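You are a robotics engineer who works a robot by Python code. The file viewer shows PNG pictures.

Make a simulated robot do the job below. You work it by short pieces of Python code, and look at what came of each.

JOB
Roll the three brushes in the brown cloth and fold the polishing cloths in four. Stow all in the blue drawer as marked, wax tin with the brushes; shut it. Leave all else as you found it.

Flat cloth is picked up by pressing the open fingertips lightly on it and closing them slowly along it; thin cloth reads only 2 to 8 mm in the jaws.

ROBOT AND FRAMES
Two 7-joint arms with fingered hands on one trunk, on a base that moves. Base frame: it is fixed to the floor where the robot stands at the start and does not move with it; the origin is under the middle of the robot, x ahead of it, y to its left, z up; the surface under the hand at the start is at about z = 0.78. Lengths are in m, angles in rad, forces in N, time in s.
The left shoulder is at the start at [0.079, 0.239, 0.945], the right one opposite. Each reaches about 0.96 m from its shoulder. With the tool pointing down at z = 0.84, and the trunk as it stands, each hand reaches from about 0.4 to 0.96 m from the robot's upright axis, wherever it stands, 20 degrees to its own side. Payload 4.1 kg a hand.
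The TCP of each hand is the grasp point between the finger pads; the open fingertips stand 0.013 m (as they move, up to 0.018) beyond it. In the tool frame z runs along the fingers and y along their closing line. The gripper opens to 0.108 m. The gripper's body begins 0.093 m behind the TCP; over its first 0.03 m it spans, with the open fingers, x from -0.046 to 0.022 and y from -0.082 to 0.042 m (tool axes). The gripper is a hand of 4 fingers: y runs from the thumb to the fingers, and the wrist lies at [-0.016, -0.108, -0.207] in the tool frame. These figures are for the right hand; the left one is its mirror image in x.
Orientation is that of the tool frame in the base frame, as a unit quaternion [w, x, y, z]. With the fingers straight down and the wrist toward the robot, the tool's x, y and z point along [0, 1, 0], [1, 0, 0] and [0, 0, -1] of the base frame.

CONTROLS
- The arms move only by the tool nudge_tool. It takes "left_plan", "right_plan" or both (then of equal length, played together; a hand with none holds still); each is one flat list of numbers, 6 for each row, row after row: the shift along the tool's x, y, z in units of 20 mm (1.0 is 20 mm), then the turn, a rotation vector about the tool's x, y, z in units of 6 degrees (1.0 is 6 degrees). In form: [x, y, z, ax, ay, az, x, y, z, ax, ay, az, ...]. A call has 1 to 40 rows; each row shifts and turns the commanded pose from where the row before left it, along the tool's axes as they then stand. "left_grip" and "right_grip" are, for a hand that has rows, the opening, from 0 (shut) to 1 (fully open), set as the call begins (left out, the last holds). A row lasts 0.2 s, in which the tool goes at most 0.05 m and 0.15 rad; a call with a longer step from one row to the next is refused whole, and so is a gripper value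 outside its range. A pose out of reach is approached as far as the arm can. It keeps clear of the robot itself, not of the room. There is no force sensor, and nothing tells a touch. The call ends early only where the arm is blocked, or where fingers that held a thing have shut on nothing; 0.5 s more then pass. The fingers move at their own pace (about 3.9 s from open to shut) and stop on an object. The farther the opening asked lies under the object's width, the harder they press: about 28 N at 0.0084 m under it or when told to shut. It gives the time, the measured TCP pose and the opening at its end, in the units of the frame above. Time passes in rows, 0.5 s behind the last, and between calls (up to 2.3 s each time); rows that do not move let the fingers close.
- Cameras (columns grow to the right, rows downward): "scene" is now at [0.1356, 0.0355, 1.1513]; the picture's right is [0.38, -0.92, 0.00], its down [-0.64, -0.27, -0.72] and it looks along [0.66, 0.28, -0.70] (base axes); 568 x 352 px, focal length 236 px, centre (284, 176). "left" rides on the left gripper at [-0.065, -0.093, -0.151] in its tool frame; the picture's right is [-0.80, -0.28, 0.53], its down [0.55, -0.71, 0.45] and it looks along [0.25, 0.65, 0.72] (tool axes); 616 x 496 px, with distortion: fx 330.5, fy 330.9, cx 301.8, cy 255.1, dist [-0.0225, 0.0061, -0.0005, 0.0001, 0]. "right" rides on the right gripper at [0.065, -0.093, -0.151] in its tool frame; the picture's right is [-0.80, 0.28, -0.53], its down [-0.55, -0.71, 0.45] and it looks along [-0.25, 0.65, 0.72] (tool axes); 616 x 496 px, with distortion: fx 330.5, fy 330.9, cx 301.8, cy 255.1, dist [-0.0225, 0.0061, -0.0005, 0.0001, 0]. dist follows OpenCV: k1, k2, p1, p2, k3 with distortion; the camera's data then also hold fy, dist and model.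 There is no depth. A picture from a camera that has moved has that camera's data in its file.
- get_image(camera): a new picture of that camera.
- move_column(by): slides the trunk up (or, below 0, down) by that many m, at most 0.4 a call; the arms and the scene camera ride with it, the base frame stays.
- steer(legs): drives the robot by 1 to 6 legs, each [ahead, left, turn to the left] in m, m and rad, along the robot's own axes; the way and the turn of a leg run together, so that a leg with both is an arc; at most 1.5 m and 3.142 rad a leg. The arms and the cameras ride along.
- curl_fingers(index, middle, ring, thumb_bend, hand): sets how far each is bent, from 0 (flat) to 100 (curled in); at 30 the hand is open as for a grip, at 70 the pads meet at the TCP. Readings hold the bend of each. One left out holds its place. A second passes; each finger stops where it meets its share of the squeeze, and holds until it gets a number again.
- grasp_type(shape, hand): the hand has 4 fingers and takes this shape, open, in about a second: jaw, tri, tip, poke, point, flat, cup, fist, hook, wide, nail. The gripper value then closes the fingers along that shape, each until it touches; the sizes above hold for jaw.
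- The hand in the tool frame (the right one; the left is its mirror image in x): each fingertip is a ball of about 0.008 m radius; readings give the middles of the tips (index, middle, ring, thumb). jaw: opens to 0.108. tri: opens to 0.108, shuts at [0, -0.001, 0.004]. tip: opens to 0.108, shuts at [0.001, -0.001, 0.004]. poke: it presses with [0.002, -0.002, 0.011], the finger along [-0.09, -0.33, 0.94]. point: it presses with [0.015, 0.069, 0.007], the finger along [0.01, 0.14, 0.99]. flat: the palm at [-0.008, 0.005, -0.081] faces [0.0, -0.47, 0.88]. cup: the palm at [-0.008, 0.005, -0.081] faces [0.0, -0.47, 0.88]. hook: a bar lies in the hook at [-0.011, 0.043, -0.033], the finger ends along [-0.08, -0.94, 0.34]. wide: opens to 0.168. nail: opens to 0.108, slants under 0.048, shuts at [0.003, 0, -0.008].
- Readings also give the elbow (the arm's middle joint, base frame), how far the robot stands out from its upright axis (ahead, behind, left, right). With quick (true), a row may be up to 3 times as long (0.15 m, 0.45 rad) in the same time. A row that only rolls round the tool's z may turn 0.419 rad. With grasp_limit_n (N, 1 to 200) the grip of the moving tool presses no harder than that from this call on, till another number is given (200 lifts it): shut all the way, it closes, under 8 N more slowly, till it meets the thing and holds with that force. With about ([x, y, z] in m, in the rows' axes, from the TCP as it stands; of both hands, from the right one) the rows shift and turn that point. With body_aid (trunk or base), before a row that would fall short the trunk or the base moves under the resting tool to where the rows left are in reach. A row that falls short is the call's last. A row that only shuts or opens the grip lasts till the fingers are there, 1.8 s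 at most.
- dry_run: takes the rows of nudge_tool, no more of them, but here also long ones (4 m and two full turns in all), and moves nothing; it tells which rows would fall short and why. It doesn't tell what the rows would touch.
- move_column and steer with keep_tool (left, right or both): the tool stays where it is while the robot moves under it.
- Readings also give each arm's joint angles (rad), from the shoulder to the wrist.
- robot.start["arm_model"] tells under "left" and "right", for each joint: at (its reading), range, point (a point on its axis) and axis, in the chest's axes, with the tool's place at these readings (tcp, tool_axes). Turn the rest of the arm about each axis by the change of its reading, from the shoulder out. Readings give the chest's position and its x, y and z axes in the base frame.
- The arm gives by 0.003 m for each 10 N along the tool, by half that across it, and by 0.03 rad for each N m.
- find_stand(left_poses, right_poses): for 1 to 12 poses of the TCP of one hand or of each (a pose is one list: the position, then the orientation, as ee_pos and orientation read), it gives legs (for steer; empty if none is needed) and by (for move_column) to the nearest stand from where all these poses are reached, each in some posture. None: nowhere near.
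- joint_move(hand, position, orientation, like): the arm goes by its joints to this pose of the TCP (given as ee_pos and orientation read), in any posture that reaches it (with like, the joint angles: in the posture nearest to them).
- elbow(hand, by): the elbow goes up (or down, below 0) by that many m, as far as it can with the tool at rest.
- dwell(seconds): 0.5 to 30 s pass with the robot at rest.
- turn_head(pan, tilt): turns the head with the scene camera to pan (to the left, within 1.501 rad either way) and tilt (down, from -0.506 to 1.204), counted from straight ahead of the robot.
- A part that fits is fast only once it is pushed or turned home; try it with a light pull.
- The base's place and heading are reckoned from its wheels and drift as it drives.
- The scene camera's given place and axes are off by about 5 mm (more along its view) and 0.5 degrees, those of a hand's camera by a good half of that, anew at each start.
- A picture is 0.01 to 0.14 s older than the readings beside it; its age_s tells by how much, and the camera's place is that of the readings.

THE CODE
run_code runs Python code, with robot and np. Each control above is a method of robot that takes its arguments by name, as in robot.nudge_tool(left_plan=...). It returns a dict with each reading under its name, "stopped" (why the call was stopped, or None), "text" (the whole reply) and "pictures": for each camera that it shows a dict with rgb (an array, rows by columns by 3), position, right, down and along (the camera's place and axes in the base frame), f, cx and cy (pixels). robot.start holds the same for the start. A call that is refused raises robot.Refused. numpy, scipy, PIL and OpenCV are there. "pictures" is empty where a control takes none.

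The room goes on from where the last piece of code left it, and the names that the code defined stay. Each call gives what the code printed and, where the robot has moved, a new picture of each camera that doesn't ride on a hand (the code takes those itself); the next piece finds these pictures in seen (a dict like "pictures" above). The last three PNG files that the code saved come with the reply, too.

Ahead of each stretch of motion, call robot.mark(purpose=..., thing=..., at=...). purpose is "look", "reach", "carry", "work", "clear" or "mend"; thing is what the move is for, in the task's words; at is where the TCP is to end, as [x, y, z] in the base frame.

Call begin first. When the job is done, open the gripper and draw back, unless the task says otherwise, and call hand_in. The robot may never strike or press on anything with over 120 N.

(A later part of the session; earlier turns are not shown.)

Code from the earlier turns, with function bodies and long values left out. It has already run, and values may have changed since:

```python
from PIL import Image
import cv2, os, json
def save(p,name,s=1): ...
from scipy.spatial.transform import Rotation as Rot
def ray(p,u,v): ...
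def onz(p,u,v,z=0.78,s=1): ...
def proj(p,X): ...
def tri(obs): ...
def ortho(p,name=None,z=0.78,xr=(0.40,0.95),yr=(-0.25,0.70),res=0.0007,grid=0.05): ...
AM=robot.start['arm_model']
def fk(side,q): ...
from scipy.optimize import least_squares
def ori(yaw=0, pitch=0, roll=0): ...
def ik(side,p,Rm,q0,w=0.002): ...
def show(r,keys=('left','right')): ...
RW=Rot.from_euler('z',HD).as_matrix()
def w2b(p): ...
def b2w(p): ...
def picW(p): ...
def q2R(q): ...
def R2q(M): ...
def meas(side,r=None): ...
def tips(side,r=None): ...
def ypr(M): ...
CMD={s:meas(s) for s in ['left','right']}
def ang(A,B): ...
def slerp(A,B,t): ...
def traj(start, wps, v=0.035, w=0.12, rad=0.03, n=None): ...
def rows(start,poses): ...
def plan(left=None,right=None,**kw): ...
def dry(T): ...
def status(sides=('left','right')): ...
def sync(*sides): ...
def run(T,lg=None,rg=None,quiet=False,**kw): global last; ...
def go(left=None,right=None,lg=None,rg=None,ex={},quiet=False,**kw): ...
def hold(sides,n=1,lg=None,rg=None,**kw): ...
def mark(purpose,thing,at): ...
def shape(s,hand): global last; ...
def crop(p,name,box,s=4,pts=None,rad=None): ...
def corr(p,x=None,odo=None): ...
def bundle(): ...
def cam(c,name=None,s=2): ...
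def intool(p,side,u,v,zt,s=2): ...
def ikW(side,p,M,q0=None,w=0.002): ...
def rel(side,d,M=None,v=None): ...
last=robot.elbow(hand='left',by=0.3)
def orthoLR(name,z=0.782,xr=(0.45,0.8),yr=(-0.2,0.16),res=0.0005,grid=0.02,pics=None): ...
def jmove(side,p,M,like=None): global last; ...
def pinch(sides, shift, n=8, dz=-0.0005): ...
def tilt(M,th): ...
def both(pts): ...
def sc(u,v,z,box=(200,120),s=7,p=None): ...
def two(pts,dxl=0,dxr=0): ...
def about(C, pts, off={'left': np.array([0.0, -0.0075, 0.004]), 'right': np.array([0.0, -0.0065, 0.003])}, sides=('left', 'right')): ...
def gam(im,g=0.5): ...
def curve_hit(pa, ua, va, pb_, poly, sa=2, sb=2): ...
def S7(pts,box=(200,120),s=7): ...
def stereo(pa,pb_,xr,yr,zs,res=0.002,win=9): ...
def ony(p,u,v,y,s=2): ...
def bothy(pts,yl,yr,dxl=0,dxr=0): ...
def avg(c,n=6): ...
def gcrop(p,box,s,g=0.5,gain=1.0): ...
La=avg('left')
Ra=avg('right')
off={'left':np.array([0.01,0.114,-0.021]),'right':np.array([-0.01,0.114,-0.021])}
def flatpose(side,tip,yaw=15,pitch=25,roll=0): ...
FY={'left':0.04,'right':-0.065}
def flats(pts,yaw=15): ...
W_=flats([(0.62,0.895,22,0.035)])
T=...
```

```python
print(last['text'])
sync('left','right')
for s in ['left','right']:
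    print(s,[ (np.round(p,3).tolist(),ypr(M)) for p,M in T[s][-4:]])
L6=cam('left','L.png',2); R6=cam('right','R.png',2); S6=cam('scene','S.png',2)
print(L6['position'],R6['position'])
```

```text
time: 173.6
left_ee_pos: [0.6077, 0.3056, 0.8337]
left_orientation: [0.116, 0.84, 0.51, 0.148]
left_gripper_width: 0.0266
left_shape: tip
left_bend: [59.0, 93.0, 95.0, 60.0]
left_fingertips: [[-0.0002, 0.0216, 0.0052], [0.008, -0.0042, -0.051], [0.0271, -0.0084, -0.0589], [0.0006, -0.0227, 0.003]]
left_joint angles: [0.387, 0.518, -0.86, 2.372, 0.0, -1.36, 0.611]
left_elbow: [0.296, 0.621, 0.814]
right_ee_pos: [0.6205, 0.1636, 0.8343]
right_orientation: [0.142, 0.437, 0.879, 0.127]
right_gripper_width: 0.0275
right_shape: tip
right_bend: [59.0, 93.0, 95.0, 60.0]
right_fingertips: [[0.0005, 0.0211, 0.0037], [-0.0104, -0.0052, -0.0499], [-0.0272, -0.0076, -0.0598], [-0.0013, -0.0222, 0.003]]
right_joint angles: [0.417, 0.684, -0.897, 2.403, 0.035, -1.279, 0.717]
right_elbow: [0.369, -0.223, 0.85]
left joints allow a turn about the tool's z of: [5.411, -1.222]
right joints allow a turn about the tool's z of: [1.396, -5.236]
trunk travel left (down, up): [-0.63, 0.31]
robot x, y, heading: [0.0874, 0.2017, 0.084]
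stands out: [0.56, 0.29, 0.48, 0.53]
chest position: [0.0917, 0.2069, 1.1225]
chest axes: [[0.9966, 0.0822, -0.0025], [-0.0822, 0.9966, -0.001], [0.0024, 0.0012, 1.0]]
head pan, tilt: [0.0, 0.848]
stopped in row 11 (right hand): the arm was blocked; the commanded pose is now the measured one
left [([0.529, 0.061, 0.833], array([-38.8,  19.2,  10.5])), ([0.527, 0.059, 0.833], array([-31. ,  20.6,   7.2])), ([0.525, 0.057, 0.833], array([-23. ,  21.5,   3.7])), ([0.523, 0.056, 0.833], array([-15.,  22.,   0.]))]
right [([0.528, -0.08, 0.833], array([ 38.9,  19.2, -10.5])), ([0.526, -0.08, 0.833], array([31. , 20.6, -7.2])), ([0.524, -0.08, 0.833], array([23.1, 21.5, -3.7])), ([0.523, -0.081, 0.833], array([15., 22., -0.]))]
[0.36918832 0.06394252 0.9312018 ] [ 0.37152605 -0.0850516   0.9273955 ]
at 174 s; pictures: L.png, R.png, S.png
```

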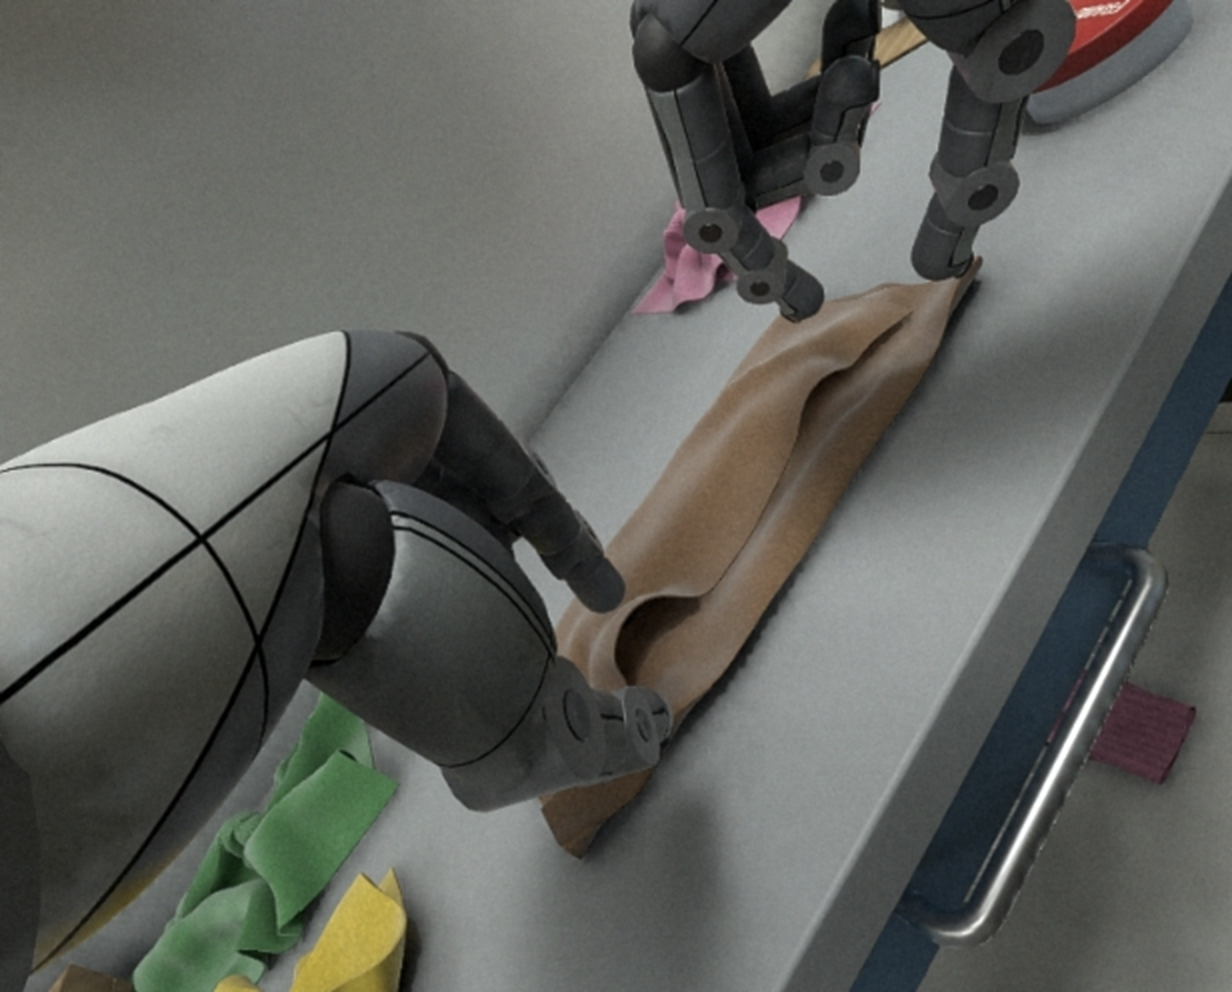

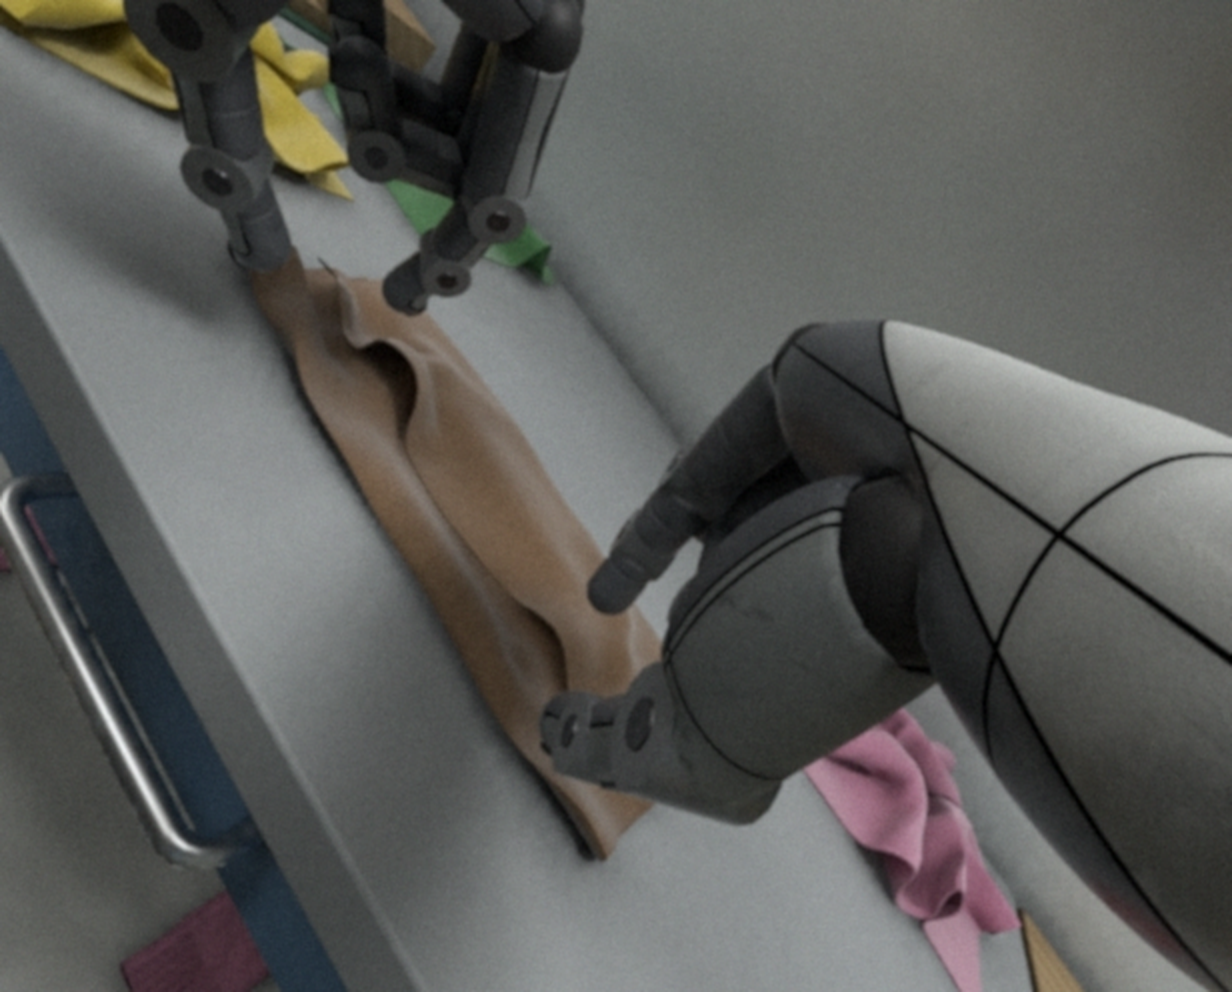

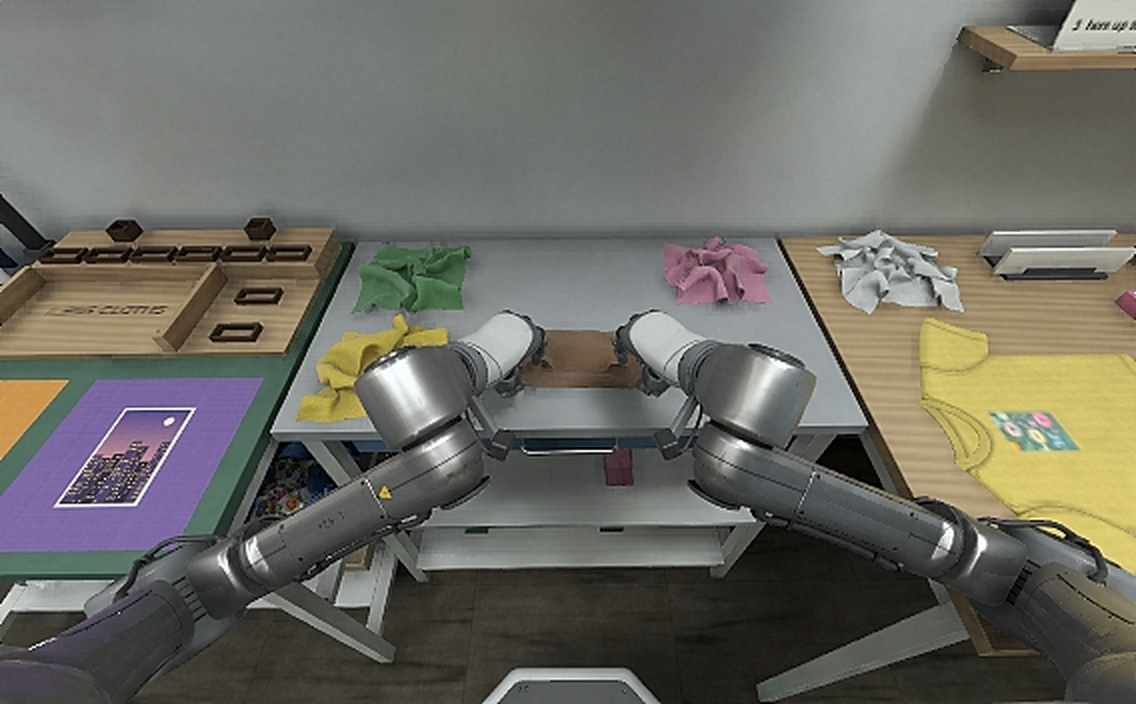

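```python
mark('mend','brown cloth',[0.527,0.06,0.834])
last=robot.elbow(hand='right',by=0.17);print(last['text'][-300:])
last=robot.elbow(hand='left',by=0.21);print(last['text'][-300:])
sync('left','right');status()
```

```text
-0.27, 1.015]
trunk travel left (down, up): [-0.63, 0.31]
robot x, y, heading: [0.0874, 0.2016, 0.084]
stands out: [0.56, 0.29, 0.48, 0.58]
chest position: [0.0927, 0.2056, 1.1235]
chest axes: [[0.9966, 0.0822, -0.0033], [-0.0822, 0.9966, 0.0001], [0.0033, 0.0001, 1.0]]
head pan, tilt: [0.0, 0.848]
 -0.271, 1.0149]
trunk travel left (down, up): [-0.63, 0.31]
robot x, y, heading: [0.0874, 0.2016, 0.084]
stands out: [0.56, 0.29, 0.56, 0.58]
chest position: [0.093, 0.2057, 1.122]
chest axes: [[0.9966, 0.0824, -0.0036], [-0.0824, 0.9966, 0.0001], [0.0036, 0.0002, 1.0]]
head pan, tilt: [0.0, 0.848]
t 176.4 stopped None chest z 1.122
  left [0.5268 0.0597 0.8336] [-33.8  20.2   8.2] err mm [0. 0. 0.] deg 0.0 w 0.0266 tip bend [59.0, 93.0, 95.0, 60.0] tipz [0.8362 0.8806 0.889  0.8231] q [ 1.    0.92 -1.58  2.38 -0.09 -1.22  1.43] elb [0.37 0.48 1.02]
  right [ 0.5276 -0.0828  0.8338] [34.  20.2 -8.5] err mm [0. 0. 0.] deg 0.0 w 0.0275 tip bend [59.0, 93.0, 95.0, 60.0] tipz [0.8376 0.8798 0.8905 0.8235] q [ 0.91  1.   -1.5   2.4  -0.09 -1.15  1.36] elb [ 0.34 -0.5   1.01]
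at 176 s; pictures: scene
```

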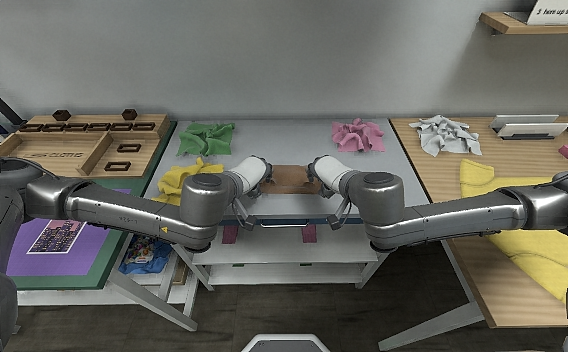

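```python
def chestW():
    return b2w(last['chest position']),RW.T@np.array(last['chest axes']).T
def armpts(side,q):
    c,A=chestW();return c+fk(side,q)[1]@A.T
def ik_elb(side,p,M,ez,q0=None):
    c,A=chestW();rg=np.array(AM[side]['range'])
    def f(q):
        T,pts=fk(side,q);P=c+pts@A.T
        return np.r_[c+A@T[:3,3]-p,0.3*Rot.from_matrix(A@T[:3,:3]@M.T).as_rotvec(),0.2*(P[3,2]-ez)]
    q0=np.array(last[side+'_joint angles']) if q0 is None else q0
    r=least_squares(f,np.clip(q0,rg[:,0]+1e-3,rg[:,1]-1e-3),bounds=(rg[:,0],rg[:,1]),max_nfev=80)
    return r.x,np.linalg.norm(r.fun[:6])
print(armpts('left',last['left_joint angles']).round(3))
for tx in (0.645,0.705):
  for ez in (0.9,1.0,1.1):
    p,M=flatpose('left',[tx,0.04,0.805]);q,e=ik_elb('left',p,M,ez)
    print(tx,ez,q.round(2),round(e,4),armpts('left',q)[3:].round(3).tolist())
S6=cam('scene');crop(S6,'S.png',(120,130,460,280),4,pts=list(armpts('left',last['left_joint angles'])[4:])+list(armpts('right',last['right_joint angles'])[4:]),rad=0.05);
```

```text
[[0.073 0.168 1.123]
 [0.091 0.238 1.132]
 [0.17  0.317 1.104]
 [0.368 0.48  1.022]
 [0.378 0.377 0.983]
 [0.372 0.144 0.993]
 [0.414 0.123 0.964]]
0.645 0.9 [ 0.68  0.73 -1.45  2.08 -0.37 -1.24  1.59] 0.0 [[0.316, 0.448, 0.9], [0.34, 0.349, 0.859], [0.376, 0.118, 0.88], [0.423, 0.106, 0.854]]
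0.645 1.0 [ 1.05  0.77 -1.88  2.09 -0.33 -1.32  1.99] 0.0 [[0.396, 0.432, 1.0], [0.4, 0.345, 0.932], [0.376, 0.118, 0.88], [0.423, 0.106, 0.854]]
0.645 1.1 [ 1.42  0.64 -2.3   2.1  -0.25 -1.39  2.42] 0.0 [[0.455, 0.36, 1.1], [0.447, 0.301, 1.007], [0.376, 0.118, 0.88], [0.423, 0.106, 0.854]]
0.705 0.9 [ 0.7   0.7  -1.34  1.94 -0.28 -1.1   1.52] 0.0 [[0.326, 0.436, 0.9], [0.367, 0.341, 0.861], [0.436, 0.118, 0.88], [0.483, 0.106, 0.854]]
0.705 1.0 [ 1.04  0.77 -1.77  1.95 -0.27 -1.15  1.94] 0.0 [[0.397, 0.43, 1.0], [0.42, 0.345, 0.933], [0.436, 0.118, 0.88], [0.483, 0.106, 0.854]]
0.705 1.1 [ 1.4   0.68 -2.21  1.95 -0.23 -1.2   2.36] 0.0 [[0.451, 0.373, 1.1], [0.463, 0.311, 1.009], [0.436, 0.118, 0.88], [0.483, 0.106, 0.854]]
at 176 s; pictures: S.png
```

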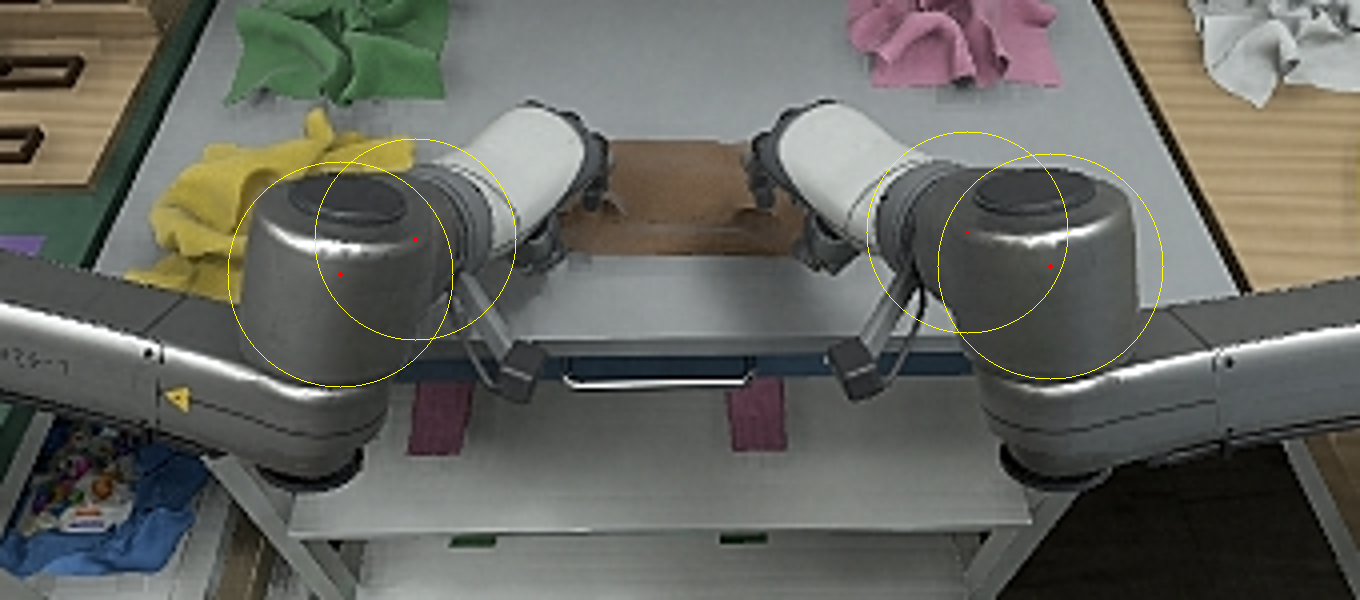

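```python
mark('reach','brown cloth',[0.53,0.055,0.835])
run(plan(**flats([(0.625,0.90,24,0.035)]),w=0.12))
shape('flat','left');shape('flat','right')
print(tips('left').round(4),tips('right').round(4))
L6=cam('left','L.png',2); R6=cam('right','R.png',2); S6=cam('scene','S.png',2)
```

```text
t 177.4 stopped None chest z 1.1229
  left [0.5308 0.0547 0.8345] [-15.1  24.4  -0.2] err mm [ 0.7 -0.4  0.1] deg 0.5 w 0.0266 tip bend [59.0, 93.0, 95.0, 60.0] tipz [0.8387 0.8792 0.8846 0.8224] q [ 0.9   0.81 -1.52  2.36 -0.18 -1.47  1.62] elb [0.36 0.46 0.97]
  right [ 0.5293 -0.0805  0.834 ] [15.  23.9  0.3] err mm [-0.8 -0.4 -0.4] deg 0.3 w 0.0275 tip bend [59.0, 93.0, 95.0, 60.0] tipz [0.8392 0.8775 0.8855 0.8223] q [ 0.82  0.89 -1.44  2.39 -0.19 -1.4   1.56] elb [ 0.33 -0.48  0.97]
left flat 0.1037 [2.0, 4.0, 7.0, 72.0] [[-0.0106, 0.1013, -0.0243], [0.0122, 0.1078, -0.0137], [0.0344, 0.0962, -0.016], [-0.0133, 0.0501, -0.0264]]
right flat 0.1037 [5.0, 5.0, 4.0, 72.0] [[0.0106, 0.0989, -0.0208], [-0.0123, 0.107, -0.0137], [-0.0362, 0.1003, -0.0203], [0.0141, 0.0524, -0.0293]]
[[0.6071 0.0207 0.9016]
 [0.625  0.0419 0.9011]
 [0.6227 0.0672 0.9021]
 [0.5627 0.0318 0.884 ]] [[ 0.6058 -0.049   0.8932]
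 [ 0.6217 -0.0684  0.8899]
 [ 0.6194 -0.0938  0.8932]
 [ 0.5605 -0.0576  0.8821]]
at 179 s; pictures: scene, L.png, R.png, S.png
```

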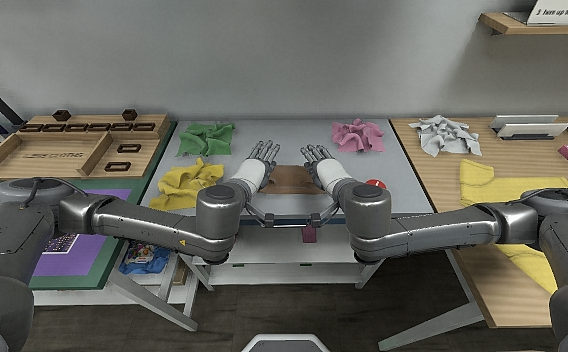

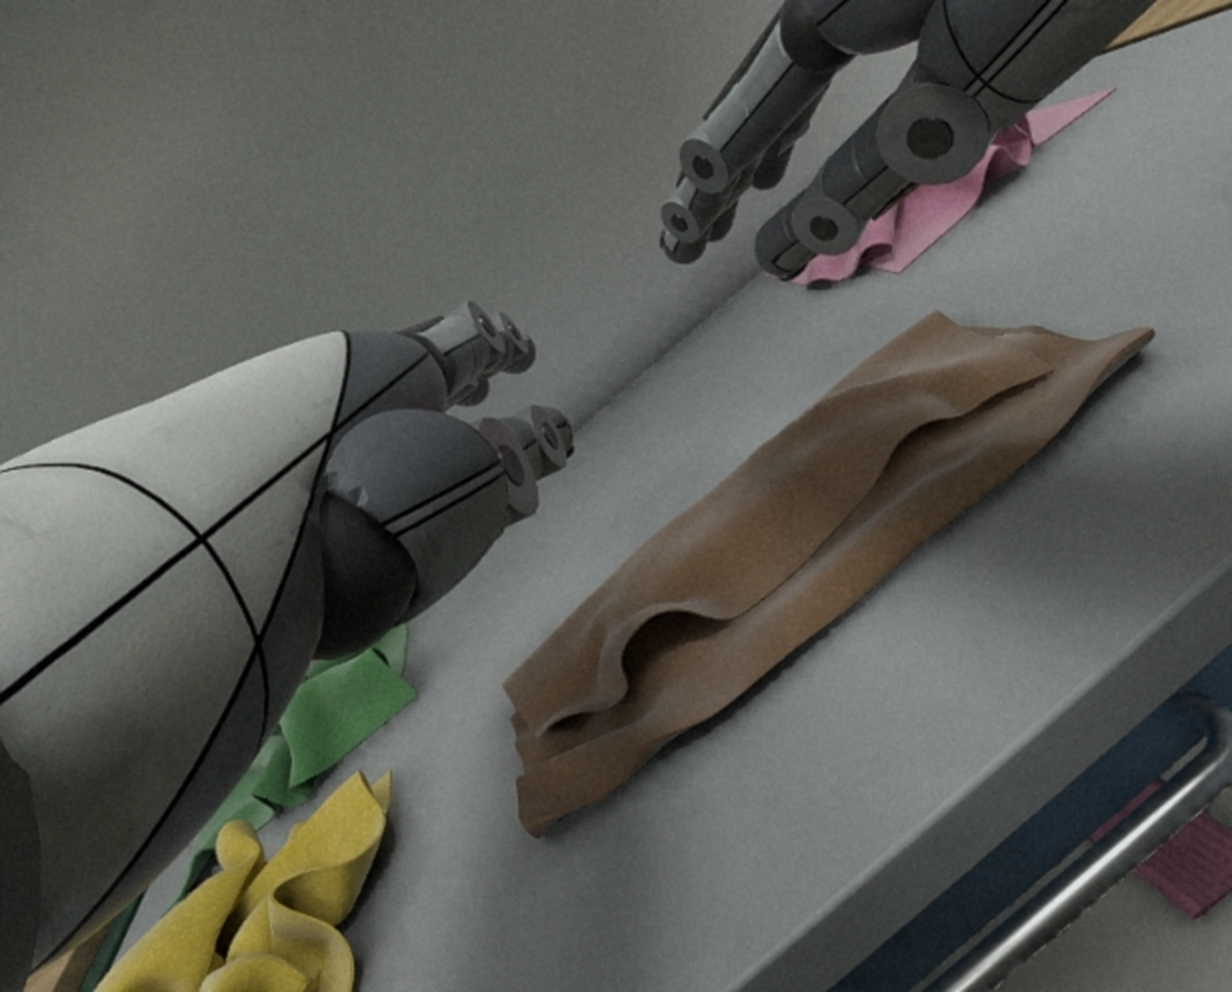

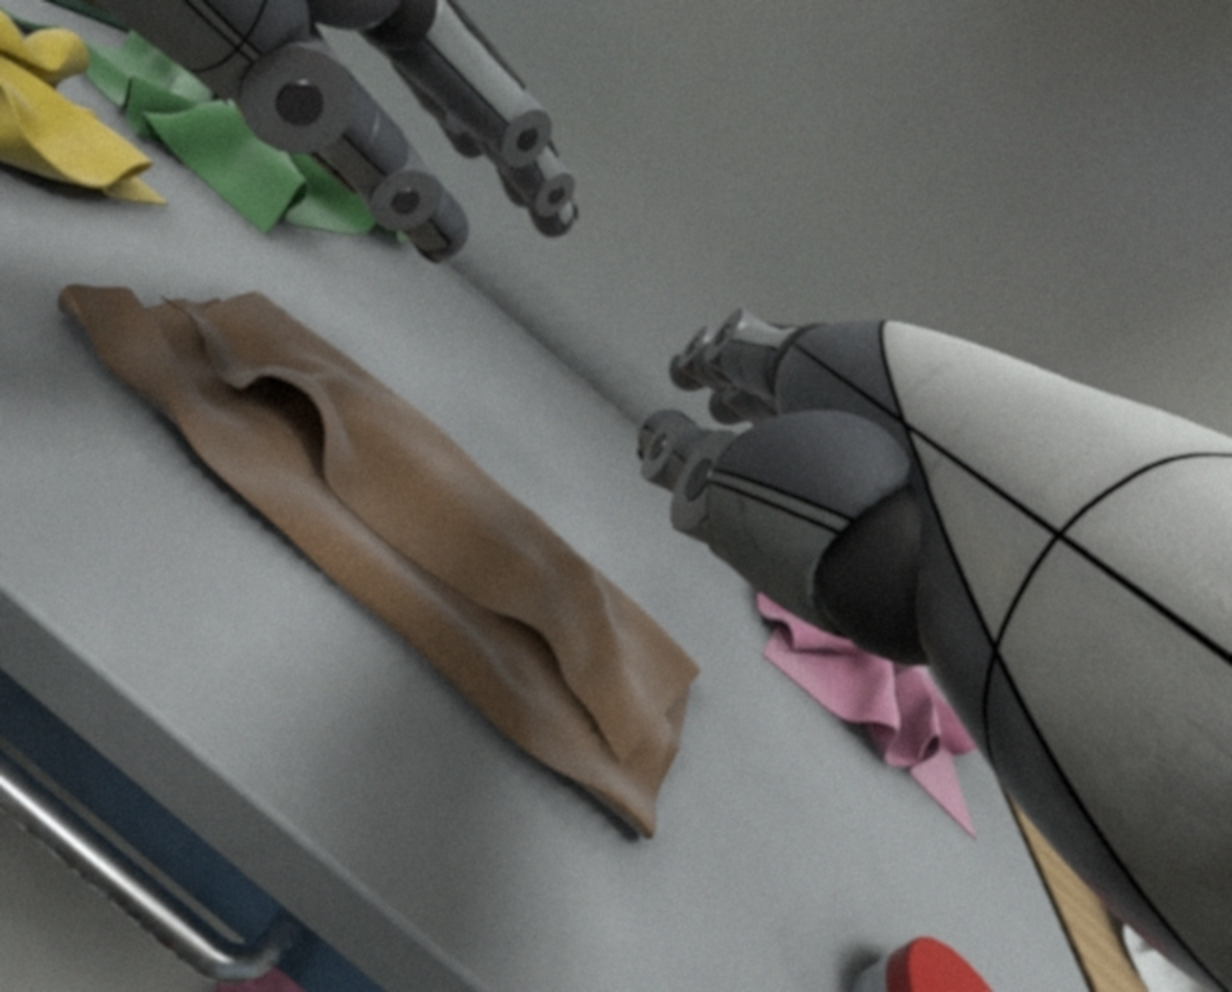

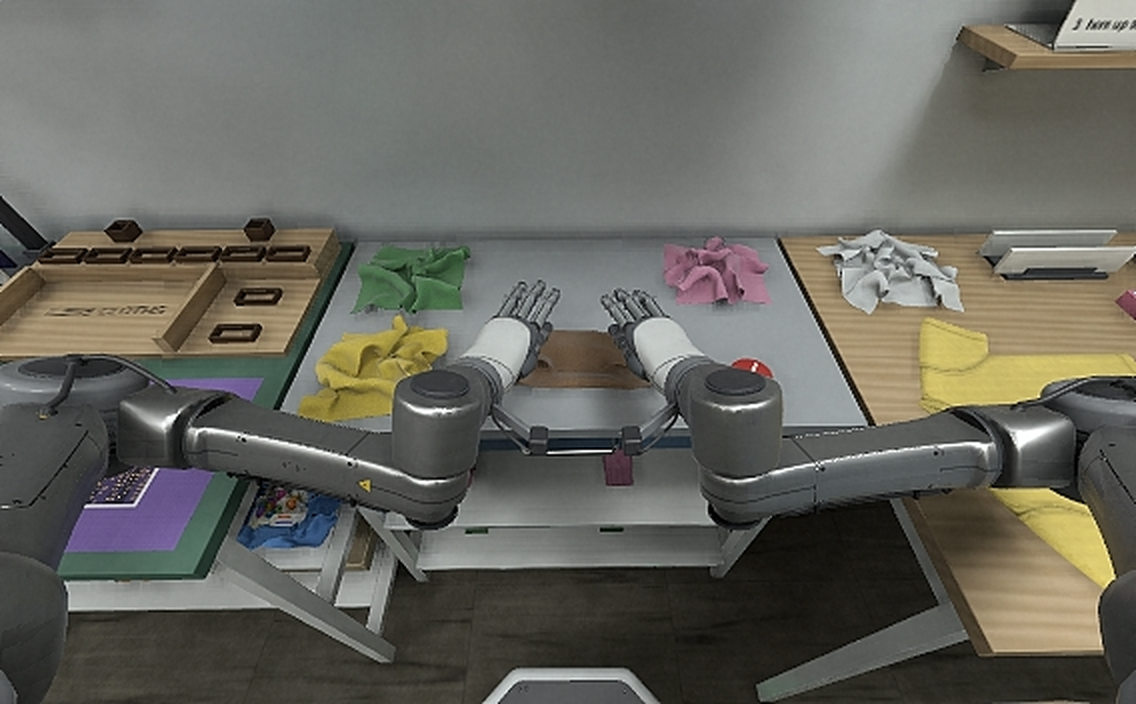

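```python
r=robot.get_image(camera='scene');print([k for k in r.keys()][:30])
for s in ['left','right']: print(r.get(s+'_bend'),r.get(s+'_fingertips'))
L6=avg('left',3);R6=avg('right',3)
orthoLR('O.png',z=0.794,xr=(0.50,0.70),yr=(-0.17,0.15),res=0.0004,grid=0.02)
```

```text
['stopped', 'text', 'taken', 'pictures']
None None
None None
at 179 s; pictures: O.png
```

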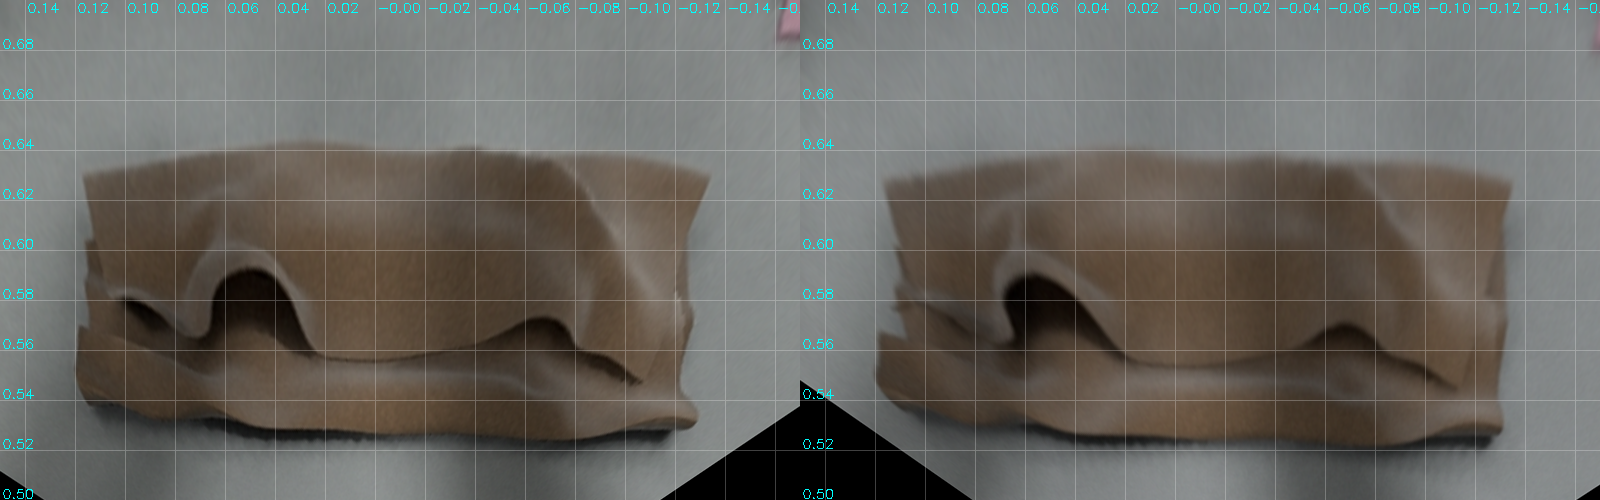

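```python
off={'left':np.array([0.0122,0.108,-0.0137]),'right':np.array([-0.0123,0.107,-0.0137])}
FY={'left':0.036,'right':-0.052}
mark('reach','brown cloth',[0.50,0.05,0.79])
T=plan(**flats([(0.606,0.825,2,0.025)],yaw=22),w=0.1)
print([CMD[s][0].round(3) for s in T],[T[s][-1][0].round(3) for s in T])
for s in T:
    p,M=T[s][-1];print(p+M@np.array([0.065*(1 if s=='right' else -1),-0.093,-0.151]))
run(T)
for s in T: print(tips(s).round(4),last[s+'_fingertips'])
L6=cam('left','L.png',2); R6=cam('right','R.png',2)
```

```text
[array([0.53 , 0.055, 0.834]), array([ 0.53 , -0.08 ,  0.834])] [array([0.502, 0.065, 0.808]), array([ 0.503, -0.08 ,  0.808])]
[0.38638716 0.04146647 0.95520156]
[ 0.38727631 -0.05699937  0.95523646]
t 180.7 stopped None chest z 1.1228
  left [0.5026 0.0649 0.8079] [-22.1   2.1  -0.1] err mm [ 0.8 -0.1  0.4] deg 0.1 w 0.1037 flat bend [1.0, 1.0, 0.0, 30.0] tipz [0.8386 0.8336 0.8379 0.8396] q [ 1.03  0.87 -1.47  2.4   0.37 -1.36  1.48] elb [0.38 0.46 1.02]
  right [ 0.5022 -0.0812  0.807 ] [21.8  2.  -0.1] err mm [-0.5 -0.7 -0.6] deg 0.2 w 0.1037 flat bend [0.0, 0.0, 0.0, 70.0] tipz [0.8375 0.8317 0.8364 0.8391] q [ 0.96  0.92 -1.41  2.42  0.36 -1.35  1.42] elb [ 0.36 -0.48  1.01]
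[[0.5921 0.0148 0.8386]
 [0.6115 0.0342 0.8336]
 [0.6132 0.0591 0.8379]
 [0.5464 0.0324 0.8396]] [[-0.0128, 0.1028, -0.027], [0.0124, 0.1133, -0.0217], [0.0362, 0.1057, -0.0263], [-0.0137, 0.0539, -0.0298]]
[[ 0.5932 -0.0316  0.8375]
 [ 0.6123 -0.0506  0.8317]
 [ 0.6117 -0.0747  0.8364]
 [ 0.5452 -0.0483  0.8391]] [[0.0121, 0.1039, -0.027], [-0.0126, 0.1144, -0.0208], [-0.0348, 0.105, -0.0257], [0.0145, 0.0533, -0.0303]]
at 181 s; pictures: scene, L.png, R.png
```

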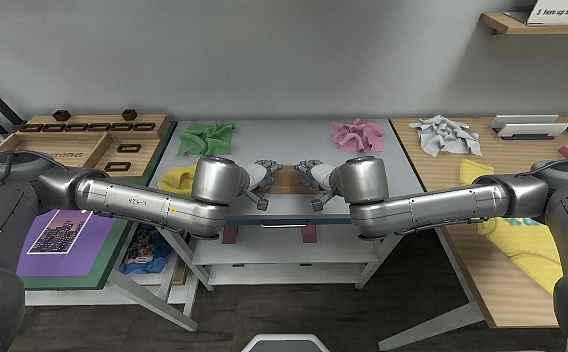

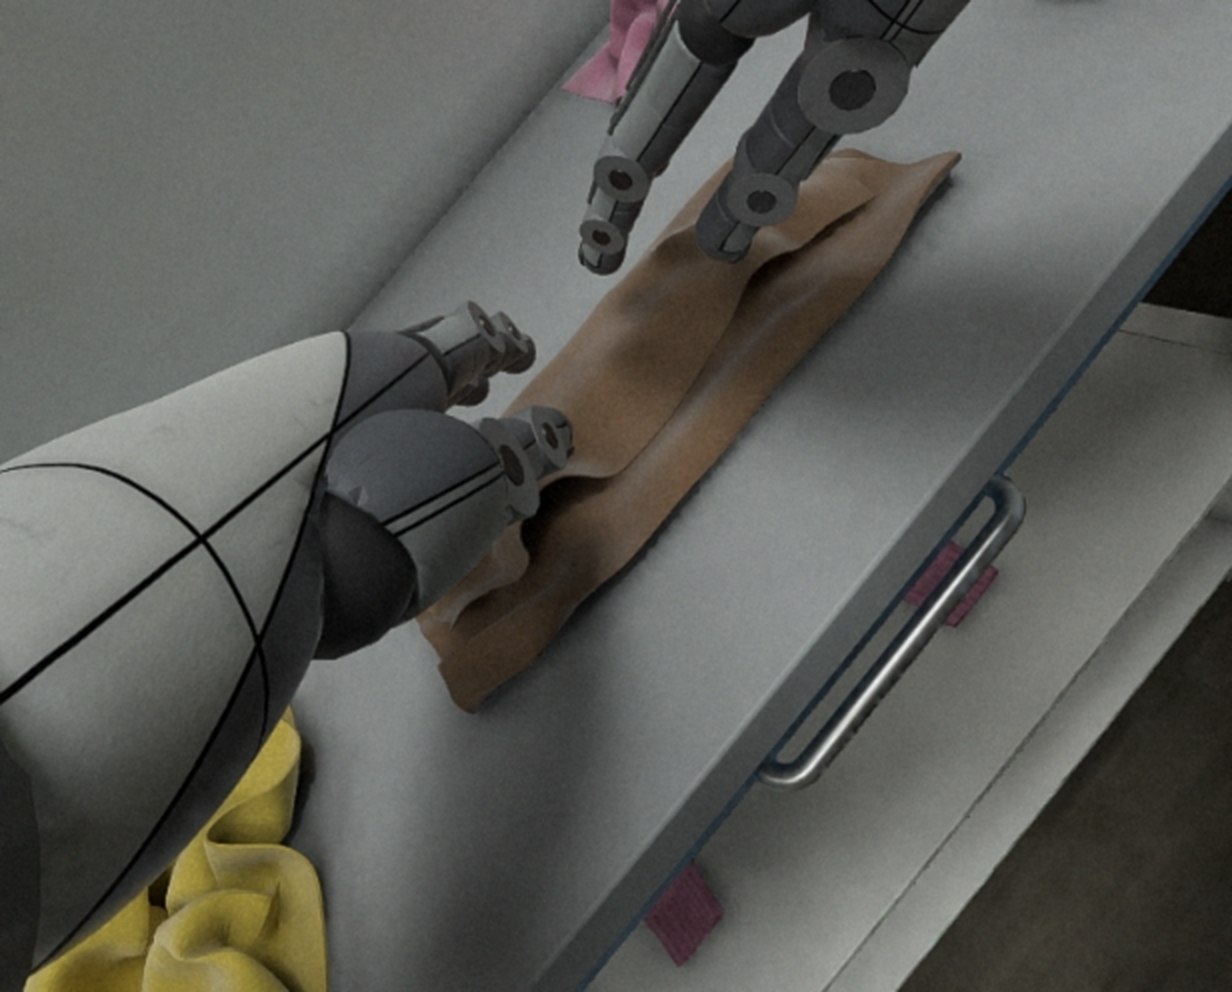

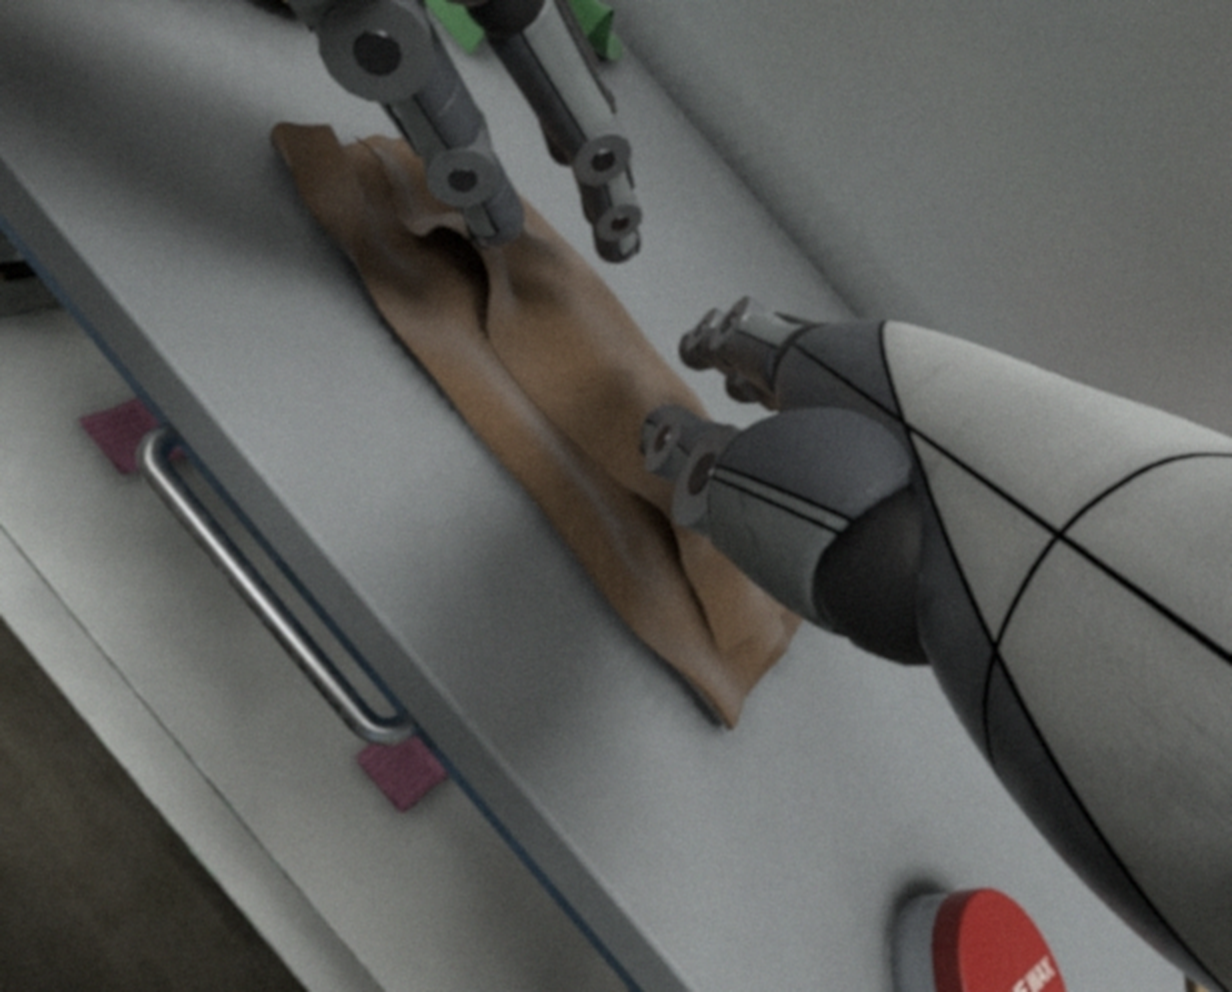

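```python
run(plan(left=[rel('left',[-0.0055,0,-0.02],None,0.012),rel('left',[-0.0055,0,-0.0326],None,0.005)],right=[rel('right',[-0.006,0,-0.018],None,0.012),rel('right',[-0.006,0,-0.0312],None,0.005)],rad=0.002))
for s in T: print(tips(s)[1].round(4))
mark('work','brown cloth',CMD['left'][0]+[0.037,0,0])
run(plan(left=[rel('left',[0.037,0,0],None,0.006)],right=[rel('right',[0.041,0,0],None,0.006)]))
for s in T: print(tips(s)[1].round(4))
L6=cam('left','L.png',2); R6=cam('right','R.png',2)
orthoLR('O.png',z=0.79,xr=(0.50,0.72),yr=(-0.17,0.15),res=0.0004,grid=0.02)
```

```text
t 182.2 stopped None chest z 1.122
  left [0.4968 0.0646 0.7757] [-22.1   2.2  -0.1] err mm [ 0.5 -0.3  0.8] deg 0.2 w 0.1037 flat bend [1.0, 0.0, 0.0, 30.0] tipz [0.8067 0.8024 0.806  0.8076] q [ 0.96  0.85 -1.51  2.36  0.28 -1.34  1.48] elb [0.37 0.46 1.  ]
  right [ 0.4966 -0.0812  0.7765] [21.8  2.2 -0. ] err mm [-0.  -0.7  0.1] deg 0.2 w 0.1037 flat bend [0.0, 0.0, 0.0, 70.0] tipz [0.8074 0.8016 0.8062 0.8088] q [ 0.91  0.9  -1.46  2.38  0.28 -1.32  1.43] elb [ 0.35 -0.48  0.99]
[0.6072 0.0335 0.8024]
[ 0.6061 -0.0491  0.8016]
t 184.2 stopped None chest z 1.1231
  left [0.534  0.0642 0.7754] [-22.1   2.2  -0.1] err mm [ 0.7 -0.7  0.5] deg 0.2 w 0.1037 flat bend [1.0, 0.0, 0.0, 30.0] tipz [0.8064 0.8014 0.8057 0.8073] q [ 1.    0.85 -1.48  2.26  0.34 -1.26  1.44] elb [0.38 0.46 1.01]
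  right [ 0.5375 -0.0807  0.7764] [21.8  2.2 -0. ] err mm [-0.2 -0.2  0. ] deg 0.2 w 0.1037 flat bend [0.0, 0.0, 0.0, 70.0] tipz [0.8073 0.8013 0.8061 0.8087] q [ 0.94  0.89 -1.42  2.27  0.35 -1.24  1.38] elb [ 0.36 -0.47  1.  ]
[0.6442 0.0322 0.8014]
[ 0.6473 -0.0495  0.8013]
at 184 s; pictures: scene, L.png, R.png, O.png
```

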